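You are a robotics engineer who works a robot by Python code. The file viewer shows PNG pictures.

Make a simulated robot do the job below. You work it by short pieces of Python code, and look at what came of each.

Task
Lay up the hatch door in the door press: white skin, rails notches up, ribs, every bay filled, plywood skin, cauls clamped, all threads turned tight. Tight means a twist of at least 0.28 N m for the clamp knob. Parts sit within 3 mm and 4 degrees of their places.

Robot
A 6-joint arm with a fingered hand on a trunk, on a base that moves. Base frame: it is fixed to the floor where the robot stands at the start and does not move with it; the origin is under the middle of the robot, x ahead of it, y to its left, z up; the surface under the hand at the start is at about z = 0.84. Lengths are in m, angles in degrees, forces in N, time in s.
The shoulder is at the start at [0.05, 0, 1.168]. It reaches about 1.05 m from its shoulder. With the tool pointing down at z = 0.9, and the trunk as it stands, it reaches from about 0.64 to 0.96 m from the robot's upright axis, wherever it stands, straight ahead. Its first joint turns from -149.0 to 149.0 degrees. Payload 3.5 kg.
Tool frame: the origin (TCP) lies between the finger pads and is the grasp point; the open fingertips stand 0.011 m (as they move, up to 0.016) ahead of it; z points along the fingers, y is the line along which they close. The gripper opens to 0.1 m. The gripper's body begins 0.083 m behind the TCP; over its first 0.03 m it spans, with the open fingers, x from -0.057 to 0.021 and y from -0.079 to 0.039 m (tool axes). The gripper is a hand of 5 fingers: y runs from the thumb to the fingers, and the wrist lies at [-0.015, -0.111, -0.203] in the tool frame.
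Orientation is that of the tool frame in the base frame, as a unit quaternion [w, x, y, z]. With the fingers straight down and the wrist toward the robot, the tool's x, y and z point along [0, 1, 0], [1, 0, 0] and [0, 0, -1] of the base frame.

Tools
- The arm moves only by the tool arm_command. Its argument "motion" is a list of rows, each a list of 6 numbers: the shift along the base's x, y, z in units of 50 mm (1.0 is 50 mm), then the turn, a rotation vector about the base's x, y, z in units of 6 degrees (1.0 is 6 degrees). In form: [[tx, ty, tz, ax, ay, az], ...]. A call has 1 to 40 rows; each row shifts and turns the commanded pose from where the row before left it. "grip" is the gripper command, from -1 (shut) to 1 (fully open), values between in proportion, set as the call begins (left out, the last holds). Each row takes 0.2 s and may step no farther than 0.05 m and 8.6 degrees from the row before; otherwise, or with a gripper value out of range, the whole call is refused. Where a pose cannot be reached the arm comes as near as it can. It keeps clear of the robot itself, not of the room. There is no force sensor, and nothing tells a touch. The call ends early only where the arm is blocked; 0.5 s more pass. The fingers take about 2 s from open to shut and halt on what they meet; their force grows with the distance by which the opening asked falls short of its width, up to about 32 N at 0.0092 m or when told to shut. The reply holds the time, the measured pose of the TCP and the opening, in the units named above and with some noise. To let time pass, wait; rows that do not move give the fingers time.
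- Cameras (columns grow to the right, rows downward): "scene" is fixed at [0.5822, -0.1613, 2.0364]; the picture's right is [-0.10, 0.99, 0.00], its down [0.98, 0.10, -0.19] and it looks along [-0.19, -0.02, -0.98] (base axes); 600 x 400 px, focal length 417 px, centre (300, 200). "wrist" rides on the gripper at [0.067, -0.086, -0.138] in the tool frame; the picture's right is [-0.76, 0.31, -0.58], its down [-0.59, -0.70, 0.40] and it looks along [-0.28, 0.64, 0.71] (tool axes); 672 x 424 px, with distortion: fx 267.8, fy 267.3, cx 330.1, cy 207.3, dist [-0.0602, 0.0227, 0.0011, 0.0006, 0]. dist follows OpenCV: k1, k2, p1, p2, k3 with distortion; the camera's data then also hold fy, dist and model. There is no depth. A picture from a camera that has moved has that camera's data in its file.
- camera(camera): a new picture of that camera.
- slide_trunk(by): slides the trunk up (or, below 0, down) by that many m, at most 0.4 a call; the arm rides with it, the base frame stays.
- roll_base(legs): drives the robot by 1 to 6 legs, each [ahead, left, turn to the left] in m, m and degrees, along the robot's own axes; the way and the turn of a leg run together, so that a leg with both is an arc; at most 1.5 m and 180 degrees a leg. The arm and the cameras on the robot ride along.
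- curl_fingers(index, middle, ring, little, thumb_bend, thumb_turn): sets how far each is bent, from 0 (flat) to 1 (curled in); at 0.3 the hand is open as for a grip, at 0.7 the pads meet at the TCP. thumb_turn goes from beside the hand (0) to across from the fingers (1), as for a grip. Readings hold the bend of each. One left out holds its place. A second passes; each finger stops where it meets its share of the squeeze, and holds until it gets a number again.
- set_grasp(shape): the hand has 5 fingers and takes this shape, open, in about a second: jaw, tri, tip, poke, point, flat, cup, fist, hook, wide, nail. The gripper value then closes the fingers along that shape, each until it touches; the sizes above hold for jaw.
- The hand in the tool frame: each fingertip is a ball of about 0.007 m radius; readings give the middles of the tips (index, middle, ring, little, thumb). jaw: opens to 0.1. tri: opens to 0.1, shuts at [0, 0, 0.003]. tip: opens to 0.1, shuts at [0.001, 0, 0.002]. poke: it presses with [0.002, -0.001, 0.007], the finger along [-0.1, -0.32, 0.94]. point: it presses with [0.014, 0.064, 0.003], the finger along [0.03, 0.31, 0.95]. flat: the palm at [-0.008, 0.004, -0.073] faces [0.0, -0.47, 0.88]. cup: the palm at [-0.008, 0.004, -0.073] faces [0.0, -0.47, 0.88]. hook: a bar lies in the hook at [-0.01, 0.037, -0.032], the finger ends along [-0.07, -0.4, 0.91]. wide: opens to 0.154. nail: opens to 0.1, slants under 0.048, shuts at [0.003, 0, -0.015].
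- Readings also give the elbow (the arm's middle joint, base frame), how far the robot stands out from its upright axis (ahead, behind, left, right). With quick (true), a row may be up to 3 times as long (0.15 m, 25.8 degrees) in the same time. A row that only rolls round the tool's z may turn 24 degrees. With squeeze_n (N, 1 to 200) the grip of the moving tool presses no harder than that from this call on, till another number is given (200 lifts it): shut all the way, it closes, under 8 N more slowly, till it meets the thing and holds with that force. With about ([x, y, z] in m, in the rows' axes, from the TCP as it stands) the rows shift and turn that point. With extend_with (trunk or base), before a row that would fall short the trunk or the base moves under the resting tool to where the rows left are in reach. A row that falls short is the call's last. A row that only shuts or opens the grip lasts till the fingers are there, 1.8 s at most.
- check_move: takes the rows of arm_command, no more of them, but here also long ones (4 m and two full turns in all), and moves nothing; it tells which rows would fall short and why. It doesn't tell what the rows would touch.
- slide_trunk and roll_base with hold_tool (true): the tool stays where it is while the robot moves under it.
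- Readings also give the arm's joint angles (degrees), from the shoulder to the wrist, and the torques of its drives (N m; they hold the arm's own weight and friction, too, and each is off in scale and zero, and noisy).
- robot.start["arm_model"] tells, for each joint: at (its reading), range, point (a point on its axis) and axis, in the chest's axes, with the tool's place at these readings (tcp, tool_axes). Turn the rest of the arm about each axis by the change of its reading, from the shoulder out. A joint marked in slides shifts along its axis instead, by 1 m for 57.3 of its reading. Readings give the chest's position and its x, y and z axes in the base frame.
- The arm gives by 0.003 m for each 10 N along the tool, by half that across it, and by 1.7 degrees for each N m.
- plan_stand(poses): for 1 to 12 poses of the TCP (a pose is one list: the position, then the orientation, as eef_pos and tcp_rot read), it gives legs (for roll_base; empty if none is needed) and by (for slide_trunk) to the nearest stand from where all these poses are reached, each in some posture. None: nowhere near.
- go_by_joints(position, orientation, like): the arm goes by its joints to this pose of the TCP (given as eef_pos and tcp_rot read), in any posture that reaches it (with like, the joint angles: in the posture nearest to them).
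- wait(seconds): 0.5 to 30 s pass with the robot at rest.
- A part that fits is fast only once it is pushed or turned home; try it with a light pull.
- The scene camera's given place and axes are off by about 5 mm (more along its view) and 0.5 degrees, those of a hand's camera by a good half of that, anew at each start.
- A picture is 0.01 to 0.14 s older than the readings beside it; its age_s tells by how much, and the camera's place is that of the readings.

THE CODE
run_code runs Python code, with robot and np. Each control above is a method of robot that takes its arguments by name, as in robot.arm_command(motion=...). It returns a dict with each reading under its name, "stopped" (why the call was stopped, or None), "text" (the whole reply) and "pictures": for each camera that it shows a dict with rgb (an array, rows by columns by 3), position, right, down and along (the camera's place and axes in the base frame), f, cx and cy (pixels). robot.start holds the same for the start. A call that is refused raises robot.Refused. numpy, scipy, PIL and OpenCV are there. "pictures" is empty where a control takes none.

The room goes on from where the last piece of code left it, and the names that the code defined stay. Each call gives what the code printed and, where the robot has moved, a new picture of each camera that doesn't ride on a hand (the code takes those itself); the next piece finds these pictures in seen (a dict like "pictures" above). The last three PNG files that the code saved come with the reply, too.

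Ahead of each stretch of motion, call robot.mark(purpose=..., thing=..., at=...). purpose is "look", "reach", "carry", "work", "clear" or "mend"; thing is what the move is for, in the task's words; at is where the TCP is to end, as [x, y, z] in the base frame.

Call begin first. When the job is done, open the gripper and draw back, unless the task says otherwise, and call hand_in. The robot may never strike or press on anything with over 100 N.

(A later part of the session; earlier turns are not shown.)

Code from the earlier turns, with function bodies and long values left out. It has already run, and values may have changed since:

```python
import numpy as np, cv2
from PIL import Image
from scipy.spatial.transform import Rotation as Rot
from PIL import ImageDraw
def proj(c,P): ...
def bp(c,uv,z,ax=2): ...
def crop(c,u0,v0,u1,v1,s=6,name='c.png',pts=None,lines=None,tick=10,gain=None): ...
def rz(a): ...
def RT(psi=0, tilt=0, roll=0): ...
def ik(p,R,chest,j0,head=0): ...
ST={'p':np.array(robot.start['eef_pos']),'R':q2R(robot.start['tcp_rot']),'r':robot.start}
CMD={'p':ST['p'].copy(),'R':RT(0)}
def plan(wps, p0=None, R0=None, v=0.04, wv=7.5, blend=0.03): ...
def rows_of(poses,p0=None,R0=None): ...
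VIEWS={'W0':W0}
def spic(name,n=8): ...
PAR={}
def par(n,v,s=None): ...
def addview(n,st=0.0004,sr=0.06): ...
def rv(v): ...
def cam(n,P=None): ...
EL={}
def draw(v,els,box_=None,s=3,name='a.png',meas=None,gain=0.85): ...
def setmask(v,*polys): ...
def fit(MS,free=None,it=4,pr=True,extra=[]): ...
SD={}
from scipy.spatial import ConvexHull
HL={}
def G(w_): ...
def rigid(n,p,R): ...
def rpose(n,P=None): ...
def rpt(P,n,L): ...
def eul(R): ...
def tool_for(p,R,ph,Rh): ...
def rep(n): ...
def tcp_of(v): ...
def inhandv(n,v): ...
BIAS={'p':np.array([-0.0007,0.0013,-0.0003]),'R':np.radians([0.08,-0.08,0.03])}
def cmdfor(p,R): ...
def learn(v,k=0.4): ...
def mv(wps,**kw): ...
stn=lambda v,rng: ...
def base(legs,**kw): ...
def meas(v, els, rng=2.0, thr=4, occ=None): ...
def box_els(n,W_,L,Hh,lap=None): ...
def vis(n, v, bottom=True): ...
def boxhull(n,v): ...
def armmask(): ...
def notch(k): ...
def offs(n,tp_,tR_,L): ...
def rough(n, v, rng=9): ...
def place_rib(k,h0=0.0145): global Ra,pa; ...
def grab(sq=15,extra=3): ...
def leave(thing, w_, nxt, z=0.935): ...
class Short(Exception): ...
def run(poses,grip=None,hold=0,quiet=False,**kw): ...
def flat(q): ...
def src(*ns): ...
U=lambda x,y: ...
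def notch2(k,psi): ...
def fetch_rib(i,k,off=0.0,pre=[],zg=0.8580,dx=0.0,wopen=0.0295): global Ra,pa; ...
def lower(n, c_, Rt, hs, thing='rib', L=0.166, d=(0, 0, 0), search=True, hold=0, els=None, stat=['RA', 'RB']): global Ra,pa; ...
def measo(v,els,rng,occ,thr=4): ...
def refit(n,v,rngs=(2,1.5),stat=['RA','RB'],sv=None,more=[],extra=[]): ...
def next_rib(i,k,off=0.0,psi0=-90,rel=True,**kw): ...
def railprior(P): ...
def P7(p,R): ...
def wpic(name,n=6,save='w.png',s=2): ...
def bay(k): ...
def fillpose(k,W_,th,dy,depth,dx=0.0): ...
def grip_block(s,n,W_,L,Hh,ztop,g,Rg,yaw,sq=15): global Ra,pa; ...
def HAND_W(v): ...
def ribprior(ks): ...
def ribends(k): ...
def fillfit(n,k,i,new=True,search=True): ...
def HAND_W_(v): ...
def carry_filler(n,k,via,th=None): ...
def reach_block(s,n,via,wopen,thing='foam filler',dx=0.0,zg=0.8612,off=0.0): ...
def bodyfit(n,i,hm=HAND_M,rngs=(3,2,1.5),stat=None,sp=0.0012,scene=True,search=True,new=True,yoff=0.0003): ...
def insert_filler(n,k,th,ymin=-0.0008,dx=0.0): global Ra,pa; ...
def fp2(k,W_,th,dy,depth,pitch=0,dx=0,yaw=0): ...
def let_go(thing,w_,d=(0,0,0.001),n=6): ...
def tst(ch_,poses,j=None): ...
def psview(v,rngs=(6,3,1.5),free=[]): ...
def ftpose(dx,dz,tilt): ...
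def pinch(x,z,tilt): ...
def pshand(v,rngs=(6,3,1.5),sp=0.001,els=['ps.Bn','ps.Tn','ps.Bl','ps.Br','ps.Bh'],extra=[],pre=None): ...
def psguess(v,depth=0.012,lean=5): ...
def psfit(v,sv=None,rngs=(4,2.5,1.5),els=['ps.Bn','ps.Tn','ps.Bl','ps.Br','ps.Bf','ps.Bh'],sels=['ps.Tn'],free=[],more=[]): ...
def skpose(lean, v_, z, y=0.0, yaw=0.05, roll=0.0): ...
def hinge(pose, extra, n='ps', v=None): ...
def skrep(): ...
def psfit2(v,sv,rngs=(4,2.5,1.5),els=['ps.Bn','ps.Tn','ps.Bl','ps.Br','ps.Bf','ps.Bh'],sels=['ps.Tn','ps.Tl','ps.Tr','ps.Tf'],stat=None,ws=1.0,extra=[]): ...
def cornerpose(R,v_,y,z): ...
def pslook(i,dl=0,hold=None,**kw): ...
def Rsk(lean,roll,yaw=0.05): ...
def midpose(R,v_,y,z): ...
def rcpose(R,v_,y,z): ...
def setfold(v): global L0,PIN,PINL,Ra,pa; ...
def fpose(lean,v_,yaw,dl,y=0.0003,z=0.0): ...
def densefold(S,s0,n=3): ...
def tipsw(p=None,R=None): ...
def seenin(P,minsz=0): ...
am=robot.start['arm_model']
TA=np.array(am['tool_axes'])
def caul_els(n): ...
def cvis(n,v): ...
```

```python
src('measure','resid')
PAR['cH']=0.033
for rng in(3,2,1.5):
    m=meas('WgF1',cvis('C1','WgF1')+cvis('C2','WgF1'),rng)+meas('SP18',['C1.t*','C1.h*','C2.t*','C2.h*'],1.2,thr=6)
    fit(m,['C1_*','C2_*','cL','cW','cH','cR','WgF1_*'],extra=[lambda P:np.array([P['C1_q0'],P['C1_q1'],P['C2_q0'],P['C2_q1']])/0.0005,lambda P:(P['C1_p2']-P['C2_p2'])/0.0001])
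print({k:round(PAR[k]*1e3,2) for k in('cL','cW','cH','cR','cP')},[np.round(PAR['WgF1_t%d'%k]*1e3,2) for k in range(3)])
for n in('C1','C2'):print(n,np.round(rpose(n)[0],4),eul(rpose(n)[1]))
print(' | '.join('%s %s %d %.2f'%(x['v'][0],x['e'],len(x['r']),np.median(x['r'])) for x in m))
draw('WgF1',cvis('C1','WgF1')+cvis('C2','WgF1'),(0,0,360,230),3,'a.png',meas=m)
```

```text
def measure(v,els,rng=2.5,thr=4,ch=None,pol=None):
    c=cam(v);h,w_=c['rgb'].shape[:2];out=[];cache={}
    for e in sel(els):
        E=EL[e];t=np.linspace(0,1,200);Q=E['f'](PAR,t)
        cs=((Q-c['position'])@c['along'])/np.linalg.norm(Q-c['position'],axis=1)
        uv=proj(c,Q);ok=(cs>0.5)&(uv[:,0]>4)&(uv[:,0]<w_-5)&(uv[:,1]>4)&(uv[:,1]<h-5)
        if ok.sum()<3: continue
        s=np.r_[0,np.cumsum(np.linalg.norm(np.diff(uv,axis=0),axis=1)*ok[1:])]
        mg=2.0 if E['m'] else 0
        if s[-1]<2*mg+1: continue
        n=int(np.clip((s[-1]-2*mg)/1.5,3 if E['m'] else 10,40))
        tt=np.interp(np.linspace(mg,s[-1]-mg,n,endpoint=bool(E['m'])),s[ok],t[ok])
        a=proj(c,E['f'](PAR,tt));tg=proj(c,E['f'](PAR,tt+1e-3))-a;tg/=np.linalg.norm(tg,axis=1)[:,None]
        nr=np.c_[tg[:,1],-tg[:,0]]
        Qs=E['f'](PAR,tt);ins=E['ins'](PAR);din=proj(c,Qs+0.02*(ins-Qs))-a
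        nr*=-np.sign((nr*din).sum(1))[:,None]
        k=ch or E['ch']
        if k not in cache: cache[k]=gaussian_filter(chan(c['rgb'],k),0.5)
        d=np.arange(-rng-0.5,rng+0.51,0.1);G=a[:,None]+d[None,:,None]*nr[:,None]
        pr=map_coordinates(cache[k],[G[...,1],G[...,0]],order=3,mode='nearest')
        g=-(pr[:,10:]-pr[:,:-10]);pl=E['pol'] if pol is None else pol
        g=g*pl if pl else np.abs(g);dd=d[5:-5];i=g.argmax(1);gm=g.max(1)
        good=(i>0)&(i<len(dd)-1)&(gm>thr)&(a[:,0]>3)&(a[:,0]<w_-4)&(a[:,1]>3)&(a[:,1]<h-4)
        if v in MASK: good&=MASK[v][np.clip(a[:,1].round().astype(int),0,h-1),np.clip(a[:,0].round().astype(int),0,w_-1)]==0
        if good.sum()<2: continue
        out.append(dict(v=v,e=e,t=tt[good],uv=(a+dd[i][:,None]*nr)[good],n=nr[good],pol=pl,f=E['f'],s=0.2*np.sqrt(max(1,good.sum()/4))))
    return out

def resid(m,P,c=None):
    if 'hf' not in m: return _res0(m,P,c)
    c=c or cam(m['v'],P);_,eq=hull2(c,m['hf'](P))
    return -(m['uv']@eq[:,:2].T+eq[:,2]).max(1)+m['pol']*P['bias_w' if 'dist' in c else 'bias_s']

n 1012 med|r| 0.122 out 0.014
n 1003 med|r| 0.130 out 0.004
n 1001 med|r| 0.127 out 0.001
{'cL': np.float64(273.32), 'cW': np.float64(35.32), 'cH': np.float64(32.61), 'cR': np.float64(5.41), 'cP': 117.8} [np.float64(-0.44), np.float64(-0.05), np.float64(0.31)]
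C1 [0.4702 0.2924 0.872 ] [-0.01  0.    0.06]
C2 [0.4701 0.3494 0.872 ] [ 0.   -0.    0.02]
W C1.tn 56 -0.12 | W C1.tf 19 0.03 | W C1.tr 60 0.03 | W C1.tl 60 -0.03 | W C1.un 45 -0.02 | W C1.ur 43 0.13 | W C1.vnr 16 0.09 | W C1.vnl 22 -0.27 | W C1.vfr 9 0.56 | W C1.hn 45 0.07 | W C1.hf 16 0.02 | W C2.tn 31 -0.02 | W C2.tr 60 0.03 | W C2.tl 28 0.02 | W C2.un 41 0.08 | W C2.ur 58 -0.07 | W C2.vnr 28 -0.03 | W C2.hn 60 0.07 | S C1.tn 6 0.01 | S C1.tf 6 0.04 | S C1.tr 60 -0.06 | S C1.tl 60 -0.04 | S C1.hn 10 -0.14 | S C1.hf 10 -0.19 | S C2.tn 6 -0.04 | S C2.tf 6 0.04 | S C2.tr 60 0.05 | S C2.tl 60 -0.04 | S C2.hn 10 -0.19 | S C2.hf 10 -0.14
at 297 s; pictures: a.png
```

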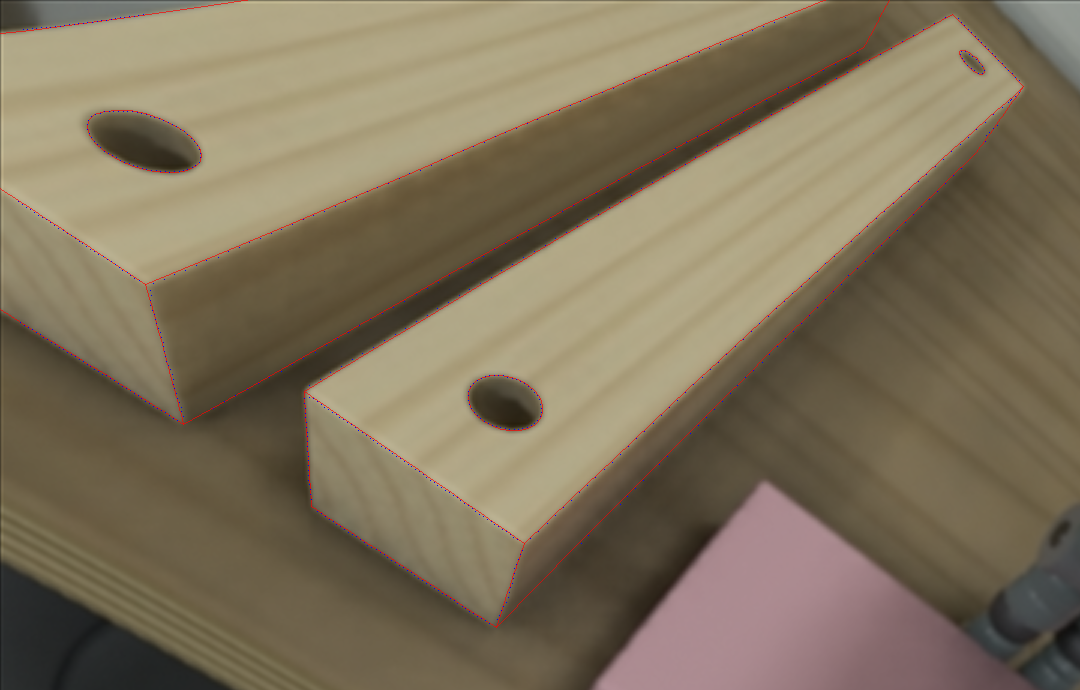

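```python
print([(v,VIEWS[v]['rd']['gripper_width'],VIEWS[v]['rd'].get('shape')) for v in VIEWS if v[0]=='W' and 'rd' in VIEWS[v] and 0.028<VIEWS[v]['rd']['gripper_width']<0.06])
def toolplane(v,x,name,s=8,yr=(-0.06,0.08),zr=(-0.09,0.02)):
    c=cam(v);t,R=tcp_of(v)
    ys=np.arange(yr[0],yr[1],1e-3/s);zs=np.arange(zr[0],zr[1],1e-3/s);Y,Z=np.meshgrid(ys,zs)
    Q=t+np.c_[np.full(Y.size,x),Y.ravel(),Z.ravel()]@R.T;uv=proj(c,Q)
    o=cv2.remap(np.asarray(c['rgb'],np.float32),uv[:,0].reshape(Y.shape).astype(np.float32),uv[:,1].reshape(Y.shape).astype(np.float32),cv2.INTER_CUBIC)
    im=Image.fromarray(np.clip(255*(np.clip(o,0,255)/255)**0.7,0,255).astype(np.uint8));d=ImageDraw.Draw(im,'RGBA')
    for y in np.arange(yr[0],yr[1],0.01): a=(y-yr[0])*1e3*s;d.line([(a,0),(a,im.size[1])],fill=(0,255,255,60));d.text((a+2,2),'%d'%round(y*1e3),fill=(0,255,255))
    for z in np.arange(zr[0],zr[1],0.01): b=(z-zr[0])*1e3*s;d.line([(0,b),(im.size[0],b)],fill=(0,255,255,60));d.text((2,b+2),'%d'%round(z*1e3),fill=(0,255,255))
    for T in VIEWS[v]['rd']['fingertips']:
        a,b=(T[1]-yr[0])*1e3*s,(T[2]-zr[0])*1e3*s;d.ellipse([a-3,b-3,a+3,b+3],outline=(255,0,0))
    im.save(name);print(VIEWS[v]['rd']['fingertips'],VIEWS[v]['rd']['bend'])
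toolplane('Wg2',0.007,'a.png')
```

```text
[('W17', 0.0321, 'tri'), ('W22', 0.0349, 'tri'), ('W27', 0.0353, 'tri'), ('W28', 0.0353, 'tri'), ('Wr0', 0.03, 'tri'), ('Wr4', 0.0292, 'tri'), ('Wr5', 0.0297, 'tri'), ('Wa3', 0.0455, 'tri'), ('WgF3', 0.0365, 'tri'), ('WhF3', 0.0364, 'tri'), ('WiF3', 0.0354, 'tri'), ('WrF3', 0.0472, 'tri'), ('WgF4', 0.0284, 'tri'), ('WhF4', 0.0285, 'tri'), ('WiF4', 0.0283, 'tri'), ('WrF4', 0.04, 'tri'), ('WgLK', 0.048, 'tri'), ('WhLK', 0.0476, 'tri'), ('WjLK', 0.0471, 'tri'), ('WiLK', 0.0474, 'tri'), ('WgF2', 0.0433, 'tri'), ('WhF2', 0.0411, 'tri'), ('WiF2', 0.041, 'tri'), ('WrF2', 0.0562, 'tri'), ('WgF1', 0.0496, 'tri'), ('WhF1', 0.0498, 'tri'), ('WiF1', 0.0498, 'tri')]
[[0.0084, 0.0165, 0.0043], [-0.0093, 0.0159, 0.004], [-0.0235, -0.017, -0.0421], [-0.0334, -0.0166, -0.0504], [-0.0003, -0.0165, 0.0032]] [0.63, 0.63, 0.94, 0.96, 0.62, 1.0]
at 297 s; pictures: a.png
```

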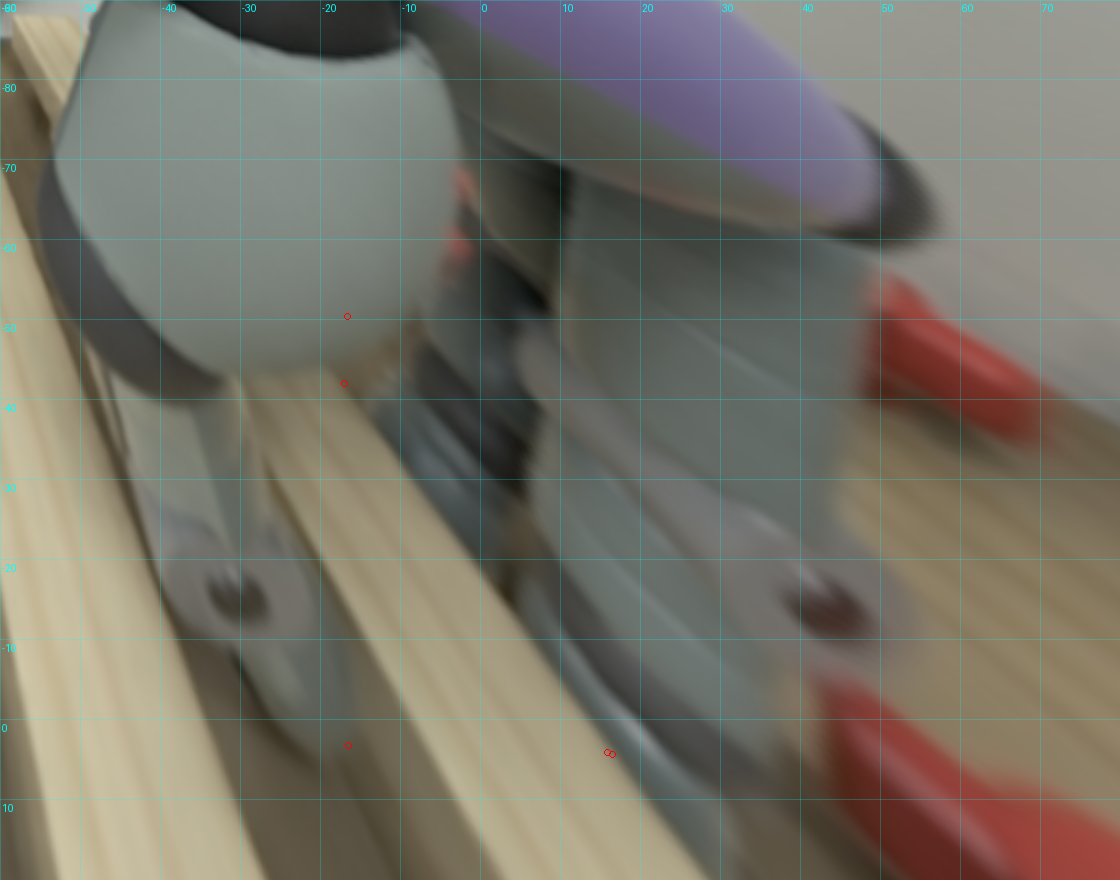

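```python
R90=RT(90)
ch0=np.array(ST['r']['chest position']);print(ch0,ST['r']['chest axes'][0])
p,R=CMD['p']+BIAS['p'],rv(BIAS['R'])@CMD['R']
W1=[(p+[-0.006,0,0.035],R,0.02),(p+[0.03,0.02,0.085],RT(40,36,4),0.04),([0.468,-0.045,0.985],R90,0.045)]
ps_=plan([cmdfor(w[0],w[1])+(w[2],) for w in W1],wv=8.3);print(len(ps_));tst(ch0,ps_)
for by in(-0.25,-0.24,-0.22):
    ch1=np.array([-0.0988,by,1.168]);print(by)
    tst(ch1,[([0.47,0.2924,0.98],R90),([0.47,0.2924,0.864],R90),([0.47,0.3494,0.864],R90),([0.4504,-0.012,1.0],R90),([0.4504,-0.012,0.914],R90),([0.4504,-0.2125,0.99],R90),([0.4504,-0.2125,0.914],R90)],j=ik(np.array([0.468,-0.045,0.985]),R90,ch0,np.array([-45,80,0,10,-100,-100,100.]))[0])
```

```text
[-0.1023 -0.5752  1.1678] [1.0, 0.0004, 0.0001]
14
[ 0.346 -0.109  0.921] [ -68.    63.7    0.     1.7 -107.3  -65.6  114.6] True
[ 0.347 -0.108  0.937] [ -67.3   65.8    0.     0.8 -106.5  -61.6  112.9] True
[ 0.353 -0.105  0.949] [ -64.5   68.1    0.    -0.4 -105.9  -51.3  111.6] False
[ 0.36  -0.1    0.959] [ -60.7   70.8    0.    -1.4 -104.1  -39.   109.3] False
[ 0.367 -0.096  0.969] [-56.4  73.8   0.   -2.  -99.4 -26.3 104.2] False
[ 0.374 -0.092  0.979] [-51.9  76.8   0.   -2.1 -84.1 -14.1  88.7] False
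[ 0.383 -0.088  0.985] [-47.8  79.8   0.   -1.6 -22.   -8.5  25.2] False
[ 0.395 -0.082  0.986] [-44.7  82.4   0.   -0.4  19.8 -16.  -20.5] False
[ 0.408 -0.076  0.986] [-42.3  84.7   0.    1.1  29.4 -25.9 -34.4] True
[ 0.42  -0.07   0.986] [-40.4  86.7   0.    2.9  32.4 -35.6 -41.5] True
[ 0.433 -0.064  0.986] [-39.1  88.4   0.    4.9  33.1 -44.9 -46.4] True
[ 0.445 -0.058  0.986] [-38.3  89.8   0.    7.   32.9 -53.7 -50.4] True
[ 0.458 -0.052  0.985] [-37.9  90.9   0.    9.2  32.  -61.9 -53.9] True
[ 0.47  -0.046  0.985] [-37.8  91.7   0.   11.5  30.7 -69.7 -57.3] True
-0.25
[0.47  0.292 0.98 ] [ -38.9   91.3    0.    11.8 -149.8   68.9  123.4] True
[0.47  0.292 0.864] [ -38.9   81.6    0.    12.2 -147.4   60.6  117.9] True
[0.47  0.349 0.864] [ -42.4   82.     0.    14.3 -148.8   59.2  121.6] True
[ 0.45  -0.012  1.   ] [ -13.7   93.8    0.     2.9 -144.    84.8  103.3] True
[ 0.45  -0.012  0.914] [ -13.7   84.5    0.     3.  -143.1   77.3   97.7] True
[ 0.45  -0.212  0.99 ] [   8.3   92.7    0.     2.3 -143.1   97.1   85. ] True
[ 0.45  -0.212  0.914] [   8.3   84.3    0.     2.4 -143.4   90.4   80. ] True
-0.24
[0.47  0.292 0.98 ] [ -38.2   91.3    0.    11.4 -149.6   69.2  122.8] True
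[0.47  0.292 0.864] [ -38.2   81.5    0.    11.8 -147.2   60.9  117.2] True
[0.47  0.349 0.864] [ -41.8   82.     0.    13.9 -148.5   59.4  120.9] True
[ 0.45  -0.012  1.   ] [ -12.7   93.8    0.     2.8 -143.9   85.4  102.4] True
[ 0.45  -0.012  0.914] [ -12.7   84.4    0.     2.8 -143.1   77.9   96.8] True
[ 0.45  -0.212  0.99 ] [   9.4   92.7    0.     2.4 -143.1   97.8   84.1] True
[ 0.45  -0.212  0.914] [   9.4   84.4    0.     2.5 -143.5   91.1   79.1] True
-0.22
[0.47  0.292 0.98 ] [ -36.9   91.3    0.    10.7 -149.1   69.9  121.6] True
[0.47  0.292 0.864] [ -36.9   81.4    0.    11.2 -146.7   61.5  115.8] True
[0.47  0.349 0.864] [ -40.6   81.8    0.    13.2 -148.1   59.9  119.7] True
[ 0.45  -0.012  1.   ] [ -10.5   93.8    0.     2.5 -143.6   86.7  100.7] True
[ 0.45  -0.012  0.914] [ -10.5   84.4    0.     2.6 -142.9   79.2   95.1] True
[ 0.45  -0.212  0.99 ] [  11.5   92.7    0.     2.6 -143.3   99.1   82.4] True
[ 0.45  -0.212  0.914] [  11.5   84.4    0.     2.7 -143.8   92.4   77.4] True
at 297 s; pictures: none, as the robot has not moved
```

```python
W1=[(p+[0.0,0,0.035],R,0.02),([0.385,-0.088,0.975],RT(18,26,4),0.04),([0.425,-0.068,0.985],RT(45,5,0),0.04),([0.468,-0.045,0.985],R90,0.045)]
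ps_=plan([cmdfor(w[0],w[1])+(w[2],) for w in W1],wv=8.3);print(len(ps_));tst(ch0,ps_)
print(robot.check_move(motion=rows_of(ps_))['text'])
print(ST['r']['robot x, y, heading'],[ (k,ST['r'][k]) for k in ST['r'] if 'stand' in k or 'out' in k])
```

```text
16
[ 0.35  -0.109  0.921] [ -67.6   63.8    0.     1.8 -107.5  -65.3  114.6] True
[ 0.353 -0.108  0.936] [ -67.    66.4    0.     1.2 -104.8  -62.1  111.8] True
[ 0.36  -0.104  0.947] [-65.1  70.1   0.    0.5 -98.  -55.  106.5] True
[ 0.369 -0.099  0.956] [-62.5  74.3   0.    0.1 -87.7 -47.4  98.1] True
[ 0.378 -0.094  0.965] [-59.6  78.5   0.   -0.  -73.9 -41.5  86.3] False
[ 0.386 -0.089  0.973] [-56.4  82.2   0.    0.3 -57.5 -37.9  70.9] True
[ 0.396 -0.084  0.977] [-53.3  84.9   0.    0.9 -41.  -36.4  52.5] True
[ 0.405 -0.08   0.98 ] [-50.5  87.1   0.    1.8 -25.5 -37.5  33.5] True
[ 0.415 -0.075  0.982] [-48.   88.9   0.    3.  -12.4 -41.3  17. ] True
[ 0.424 -0.07   0.984] [-45.9  90.4   0.    4.4  -2.5 -46.3   3.8] True
[ 0.432 -0.066  0.985] [-44.   91.1   0.    5.6   5.5 -49.8  -8.3] True
[ 0.44  -0.062  0.985] [-42.3  91.2   0.    6.5  12.9 -52.3 -20.3] True
[ 0.448 -0.058  0.985] [-40.8  91.4   0.    7.6  19.1 -55.8 -31.2] True
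[ 0.455 -0.054  0.985] [-39.5  91.5   0.    8.8  24.1 -60.  -40.9] True
[ 0.463 -0.05   0.985] [-38.5  91.6   0.   10.1  27.9 -64.7 -49.5] True
[ 0.47  -0.046  0.985] [-37.8  91.7   0.   11.5  30.7 -69.7 -57.3] True
would fall short: row 5 (row 5: joint 3 at its end (1 is at the shoulder); short by 0.013 m and 8.0 degrees; another posture of the arm reaches the last pose; with extend_with the robot looks for a place from which the rows are in reach)
fingertips at the last pose, as now bent (base frame): [[0.46, -0.033, 0.98], [0.475, -0.034, 0.98], [0.492, -0.066, 1.033], [0.501, -0.063, 1.041], [0.468, -0.066, 0.979]]
[-0.0988, -0.577, 0.2] [("joints allow a turn about the tool's z of", [80.0, -20.0]), ('stands out', [0.469, 0.332, 0.528, 0.319])]
at 297 s; pictures: scene
```

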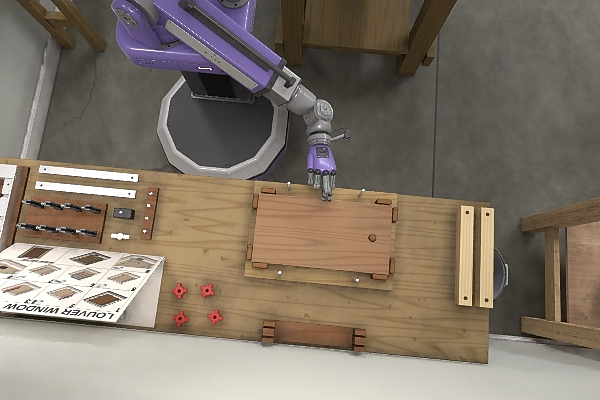

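```python
W1=[(p+[0.002,0.003,0.035],R,0.02),([0.40,-0.070,0.975],RT(18,26,4),0.04),([0.432,-0.056,0.985],RT(45,5,0),0.04),([0.468,-0.04,0.985],R90,0.045)]
robot.mark(purpose='reach',thing='caul',at=[0.470,0.291,0.864])
mv(W1,grip=G(0.0423),wv=8.3)
base([[0.0,0.327,0]])
wpic('WC0',save=None);addview('WC0',0.002,0.15);setmask('WC0',HAND_W('WC0'))
draw('WC0',cvis('C1','WC0')+cvis('C2','WC0'),None,2,'w.png')
```

```text
t 301.5 p [0.469, -0.0398, 0.9822] err mm [-1.3  0.7 -3. ] deg [0.26 0.01 0.1 ] w 0.0424 stop None
  j [-38.2, 91.6, 0.0, 11.5, 30.9, -69.2, -57.2] tq [2.06, 21.27, -0.03, 0.62, 1.02, 0.47, -0.01] base [-0.0988, -0.577, 0.2] chest z 1.1676
t 303.5 p [0.4695, 0.2949, 0.984] err mm [-2.3  0.5 -0.2] deg [-0.2 -0.1  0.1] w 0.0424 stop None
  j [-38.1, 91.7, 0.0, 11.5, 30.9, -69.3, -57.3] tq [3.19, 21.7, -0.09, -0.45, 1.08, 0.37, -0.08] base [-0.1013, -0.2421, 0.1] chest z 1.1673
[-0.1008, -0.2372, 1.1673] [1.0, 0.0003, -0.0007]
at 304 s; pictures: scene, w.png
```

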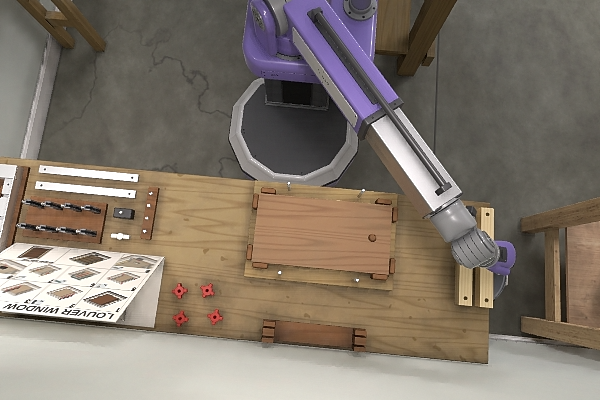

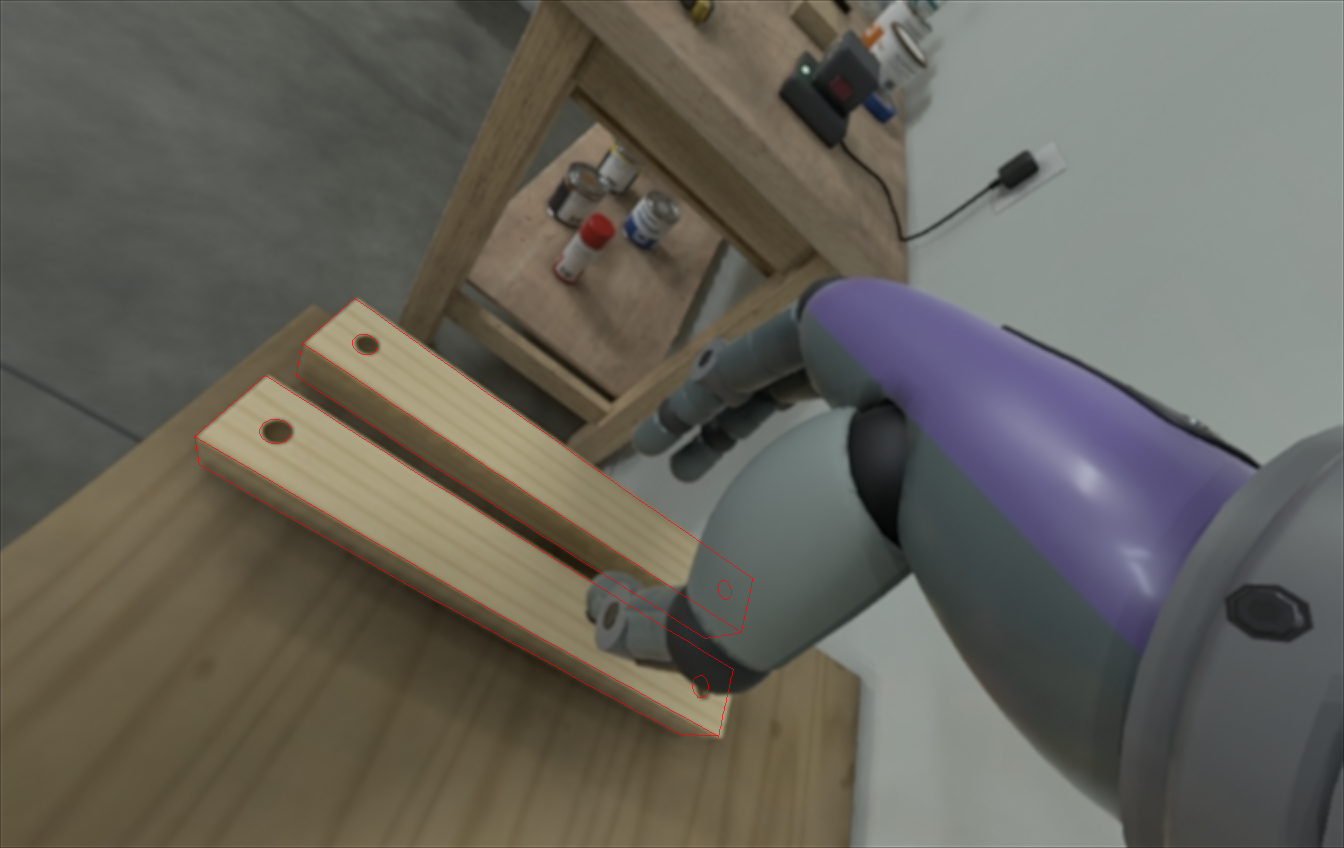

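```python
def chull(n,v):
    c=cam(v);Q=rpt(PAR,n,[(a*PAR['cL']/2,b*PAR['cW']/2,z) for a in np.linspace(-1,1,9) for b in(-1,1) for z in(0,-PAR['cH'])])
    Q=Q[((Q-c['position'])@c['along'])/np.linalg.norm(Q-c['position'],axis=1)>0.35];uv=proj(c,Q);return uv[ConvexHull(uv).vertices]
def viewfit(v,elf,rngs=(3,2,1.5)):
    for rng in rngs:
        m=elf(rng);fit(m,[v+'_*'],pr=rng==rngs[-1])
    t,R=tcp_of(v);print('tcp',np.round(t,4),'- cmd',np.round((t-CMD['p'])*1e3,1),np.round(np.degrees(Rot.from_matrix(R@CMD['R'].T).as_rotvec()),2),'view',np.round([PAR[v+'_t%d'%k]*1e3 for k in range(3)],1),'sd',np.round([SD[v+'_t%d'%k]*1e3 for k in range(3)],2));return m
v='WC0'
m=viewfit(v,lambda r:meas(v,cvis('C1',v),r)+meas(v,cvis('C2',v),r,occ=[chull('C1',v)]))
learn(v,0.8)
c1,Rc1=rpose('C1');Rg=RT(90+eul(Rc1)[2]);g=np.array([c1[0],c1[1]-0.0008,0.8637])
mv([(g+[0,0,0.05],Rg,0.04),(g+[0,0,0.024],Rg,0.018)])
v='WC1';wpic(v,save=None);addview(v,0.002,0.15);setmask(v,HAND_W(v))
m=viewfit(v,lambda r:meas(v,cvis('C1',v),r)+meas(v,cvis('C2',v),r,occ=[chull('C1',v)]))
t,R=tcp_of(v);print('tips rel caul',np.round((t+np.array(ST['r']['fingertips'])@R.T-c1)*1e3,1).tolist())
draw(v,cvis('C1',v)+cvis('C2',v),(0,0,560,424),2,'w.png',meas=m)
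```

```text
n 411 med|r| 0.082 out 0.005
tcp [0.469  0.2928 0.9826] - cmd [-2.8 -1.6 -1.6] [-0.37 -0.03  0.28] view [-0.5  0.2 -1. ] sd [0.5  0.39 0.26]
err [-2.7 -1.  -1.3] bias [-2.6 -0.7 -1.1] [-0.34 -0.05  0.25]
t 305.4 p [0.4725, 0.2925, 0.8873] err mm [-0.3  0.2 -1.5] deg [-0.11 -0.05  0.3 ] w 0.0424 stop None
  j [-38.1, 83.7, 0.0, 11.9, 32.4, -62.7, -61.8] tq [2.28, 22.06, 0.04, -2.04, 1.02, 0.31, 0.01] base [-0.102, -0.2446, 0.2] chest z 1.1677
n 394 med|r| 0.117 out 0.003
tcp [0.4717 0.2907 0.8874] - cmd [-1.1 -1.7 -1.4] [-0.26  0.07  0.33] view [-0.2 -0.1 -0.2] sd [0.27 0.18 0.18]
tips rel caul [[-7.3, 25.8, 11.4], [9.7, 25.9, 11.6], [26.1, -18.7, 56.4], [34.7, -17.0, 64.0], [1.5, -30.6, 12.3]]
at 305 s; pictures: scene, w.png
```

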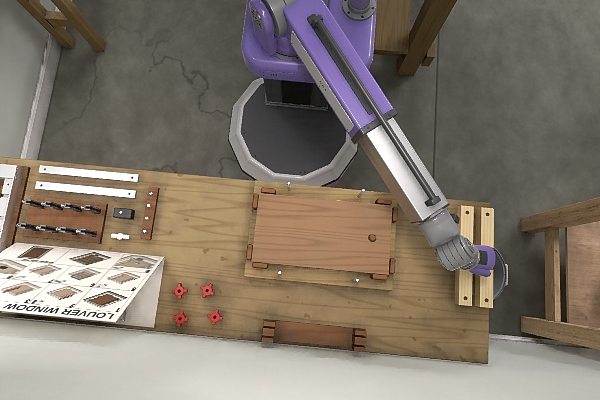

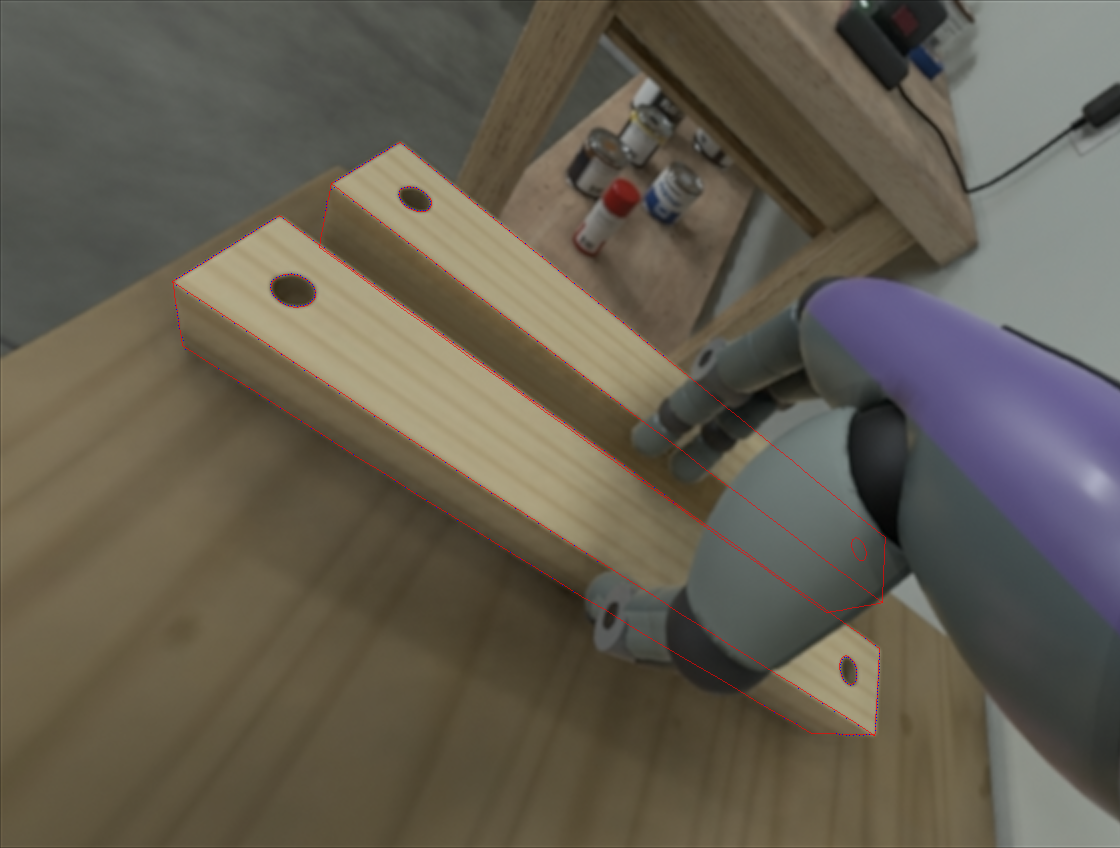

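```python
learn(v,0.8)
g=np.array([c1[0],c1[1]-0.0003,0.8637])
robot.mark(purpose='reach',thing='caul',at=[float(x) for x in g])
mv([(g+[0,0,0.016],Rg,0.01),(g,Rg,0.008)])
grab(18)
def caulfit(n,v,others=[],stat=None,rngs=(3,2,1.5),extra=[],sv=None,free=[]):
    for rng in rngs:
        m=meas(v,cvis(n,v),rng)
        for o in others: m+=meas(v,cvis(o,v),rng,occ=[chull(n,v)])
        if stat: m+=stat(v,rng)
        if sv: m+=meas(sv,[n+'.t*',n+'.h*'],min(rng,1.2),thr=6)
        fit(m,[n+'_*',v+'_*']+free,pr=rng==rngs[-1],extra=extra)
    p,R=rpose(n);a,b=inhandv(n,v)
    print(n,np.round(p,4),'rpy',eul(R),'| in hand',np.round(a*1e3,1),eul(R90@b),'view',np.round([PAR[v+'_t%d'%k]*1e3 for k in range(3)],1),'sd',np.round([SD[n+'_p%d'%k]*1e3 for k in range(3)],2));return m
v='WC2';wpic(v,save=None);addview(v,0.0015,0.12);setmask(v,HAND_W(v))
m=caulfit('C1',v,['C2'],extra=[lambda P:(P['C1_p2']-0.872)/0.0004]);pa,Ra=inhandv('C1',v)
draw(v,cvis('C1',v)+cvis('C2',v),(0,0,560,424),2,'w.png',meas=m)
```

```text
err [-0.9 -1.2 -1.4] bias [-1.2 -1.1 -1.3] [-0.28  0.05  0.31]
t 306.5 p [0.4697, 0.2933, 0.8646] err mm [-1.7  0.1 -0.4] deg [0.07 0.05 0.25] w 0.0422 stop None
  j [-38.2, 81.7, 0.0, 12.0, 33.1, -60.9, -62.9] tq [1.64, 21.09, -0.03, -2.21, 0.98, 0.25, 0.01] base [-0.102, -0.2446, 0.2] chest z 1.1676
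grab t 308.7 w 0.0301 tips [[0.008, 0.0223, 0.0038], [-0.0096, 0.0223, 0.0042], [-0.0002, -0.0228, 0.0025]] bend [0.58, 0.58, 1.0, 1.0, 0.57, 1.0]
n 336 med|r| 0.114 out 0.03
C1 [0.4703 0.2951 0.8723] rpy [ 0.18 -0.01 -0.38] | in hand [-1.3  0.2 -7.8] [-0.04 -0.12 -0.46] view [-1.2  2.9 -1.1] sd [0.28 0.49 0.35]
at 309 s; pictures: scene, w.png
```

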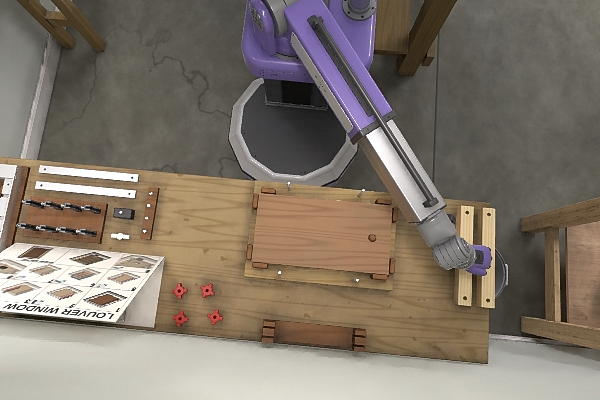

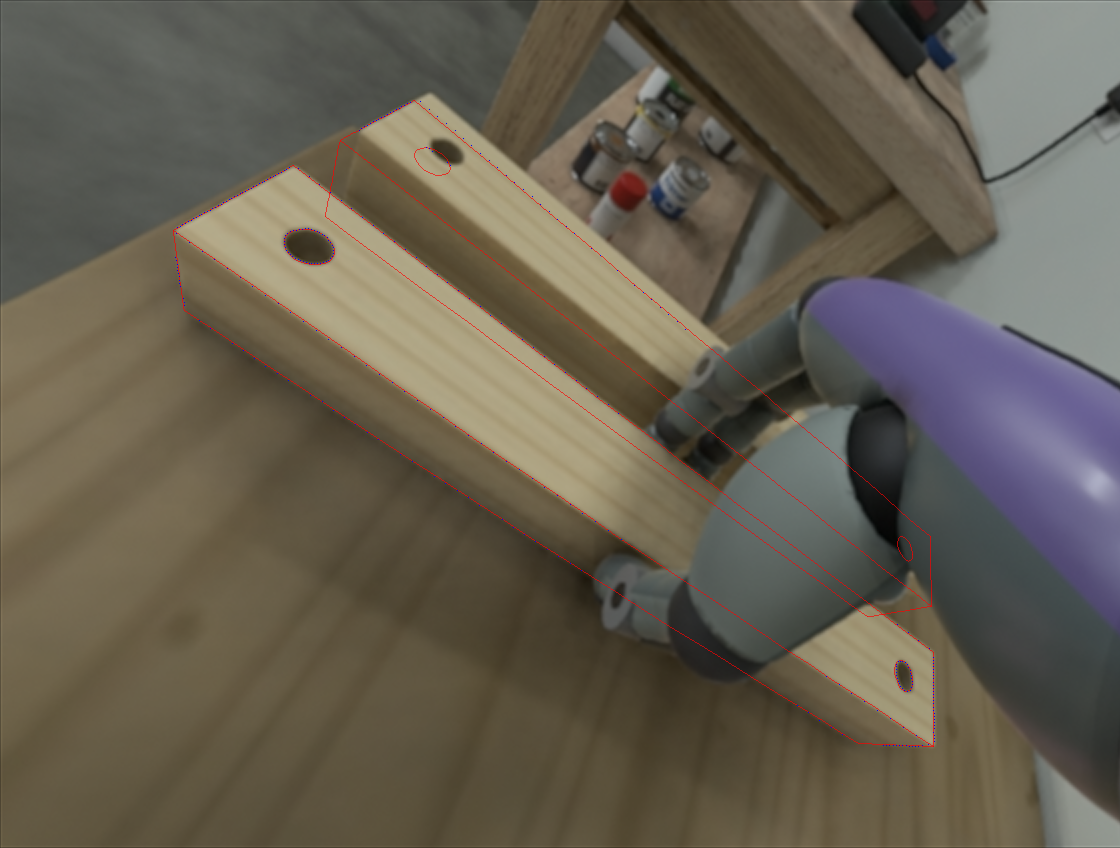

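```python
spic('SC2');setmask('SC2',*armmask())
p2,R2=rpose('C2');rigid('C2',p2+[0,0.006,0],R2)
for k in range(3):PAR['WC2_t%d'%k]=0;PAR['WC2_r%d'%k]=0
rigid('C1',c1,Rc1)
for rng in(6,4,3,2,1.5):
    m=meas(v,cvis('C1',v),rng)+meas(v,cvis('C2',v),rng,occ=[chull('C1',v)])+meas('SC2',['C1.t*','C1.h*','C2.t*','C2.h*'],min(rng/2,2) if rng>2 else 1.2,thr=6)
    fit(m,['C1_*','C2_*',v+'_*'],pr=rng==1.5,extra=[lambda P:(P['C1_p2']-0.872)/0.0004])
for n in('C1','C2'):print(n,np.round(rpose(n)[0],4),eul(rpose(n)[1]))
pa,Ra=inhandv('C1',v);print(np.round(pa*1e3,1),eul(R90@Ra),np.round([PAR[v+'_t%d'%k]*1e3 for k in range(3)],1))
draw(v,cvis('C1',v)+cvis('C2',v),(60,20,500,400),3,'w.png',meas=m);draw('SC2',['C1.t*','C1.h*','C2.t*','C2.h*'],(440,190,520,320),8,'s.png',meas=m)
print(bp(cam('S0'),np.array([[489.2,206.],[488.3,315]]),0.838))
```

```text
n 584 med|r| 0.127 out 0.002
C1 [0.4704 0.2916 0.8721] [ 0.14 -0.09 -0.3 ]
C2 [0.4702 0.3537 0.8719] [-0.13 -0.08  0.03]
[-1.3  0.2 -7.8] [-0.03 -0.12 -0.46] [-1.2 -0.6 -1.3]
[[0.32138826 0.37013468 0.838     ]
 [0.62861024 0.37119509 0.838     ]]
at 309 s; pictures: w.png, s.png
```

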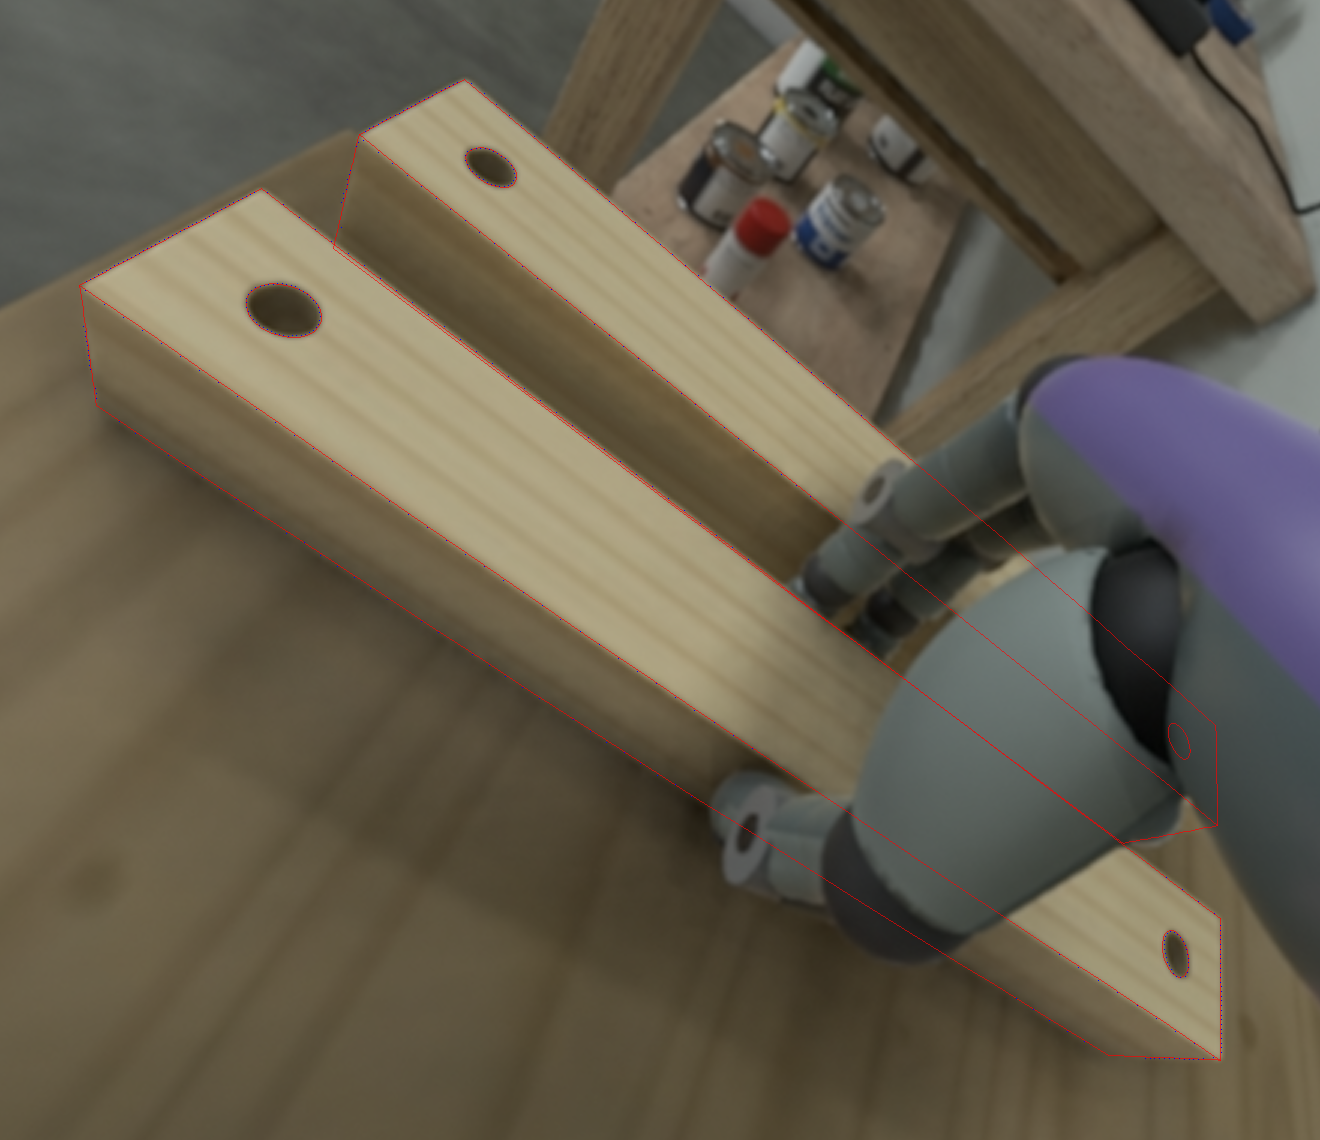

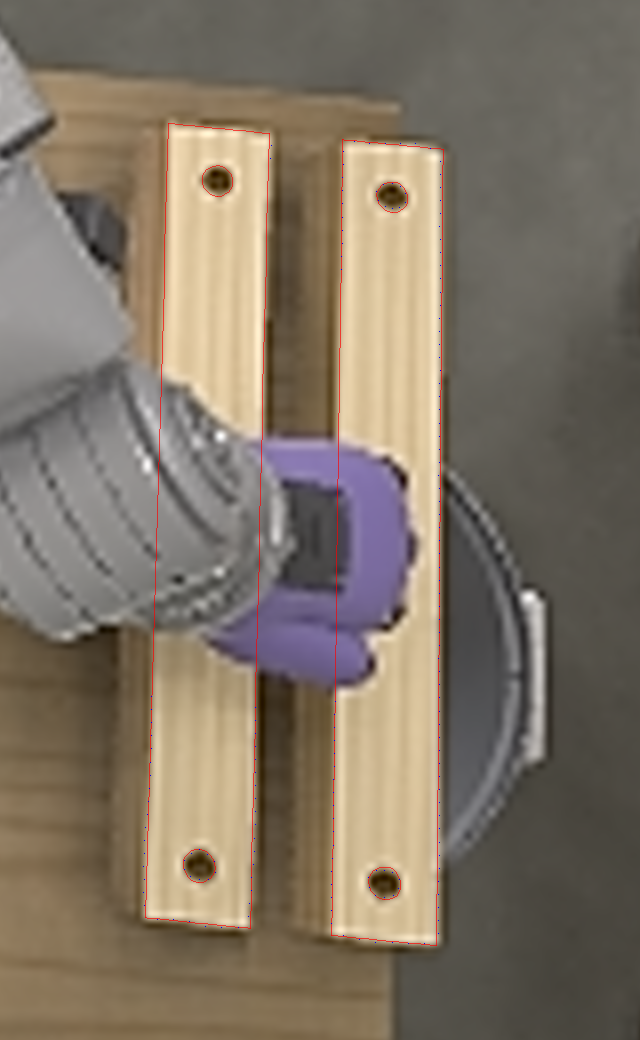

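```python
def studxy(k):
    Q=HL['stud'+k]['f'](PAR);return np.r_[(Q[:,:2].max(0)+Q[:,:2].min(0))/2,Q[:,2].max()]
STUD={k:studxy(k) for k in('nr','fr','nl','fl')};print(STUD,HL['studnr']['ch'],HL['studnr']['pol'])
def caultarget(side):
    a,b=STUD['n'+side],STUD['f'+side];return np.r_[(a[:2]+b[:2])/2,0],rz(np.degrees(np.arctan2(b[1]-a[1],b[0]-a[0])))
ct,Rct=caultarget('r');print(ct,eul(Rct))
ph,Rh=tool_for(ct+[0,0,0.9835],Rct,pa,Ra)
p,R=CMD['p']+BIAS['p'],rv(BIAS['R'])@CMD['R']
robot.mark(purpose='carry',thing='caul',at=[float(ph[0]),float(ph[1]),0.915])
mv([(p+[0,-0.003,0.025],R,0.015),([0.464,0.17,0.972],Rh,0.04),([0.454,0.03,0.995],Rh,0.045),([ph[0],ph[1]+0.035,0.992],Rh,0.045),(ph,Rh,0.02)])
v='WC3';wpic(v,save=None);addview(v,0.002,0.15);setmask(v,HAND_W(v));spic('SC3');setmask('SC3',*armmask())
t,R=tcp_of(v);rigid('C1',t+R@pa,R@Ra)
draw(v,cvis('C1',v),(0,0,560,424),2,'w.png');draw('SC3',['C1.t*','C1.h*'],(230,160,410,300),6,'s.png')
```

```text
{'nr': array([ 0.33265871, -0.21241112,  0.94192225]), 'fr': array([ 0.56822056, -0.21240277,  0.94192225]), 'nl': array([ 0.33265162, -0.0123337 ,  0.94192225]), 'fl': array([ 0.56821346, -0.01232534,  0.94192225])} Y -1
[ 0.45043964 -0.21240694  0.        ] [0. 0. 0.]
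t 313.1 p [0.4492, -0.2118, 0.9768] err mm [-1.2 -0.3 -0.2] deg [-0.19 -0.3   0.31] w 0.0304 stop None
  j [9.0, 91.4, 0.0, 2.3, 36.8, -96.6, -96.9] tq [2.36, 16.42, -0.04, 0.91, 1.45, -0.24, -0.04] base [-0.102, -0.2446, 0.2] chest z 1.1678
at 313 s; pictures: scene, w.png, s.png
```

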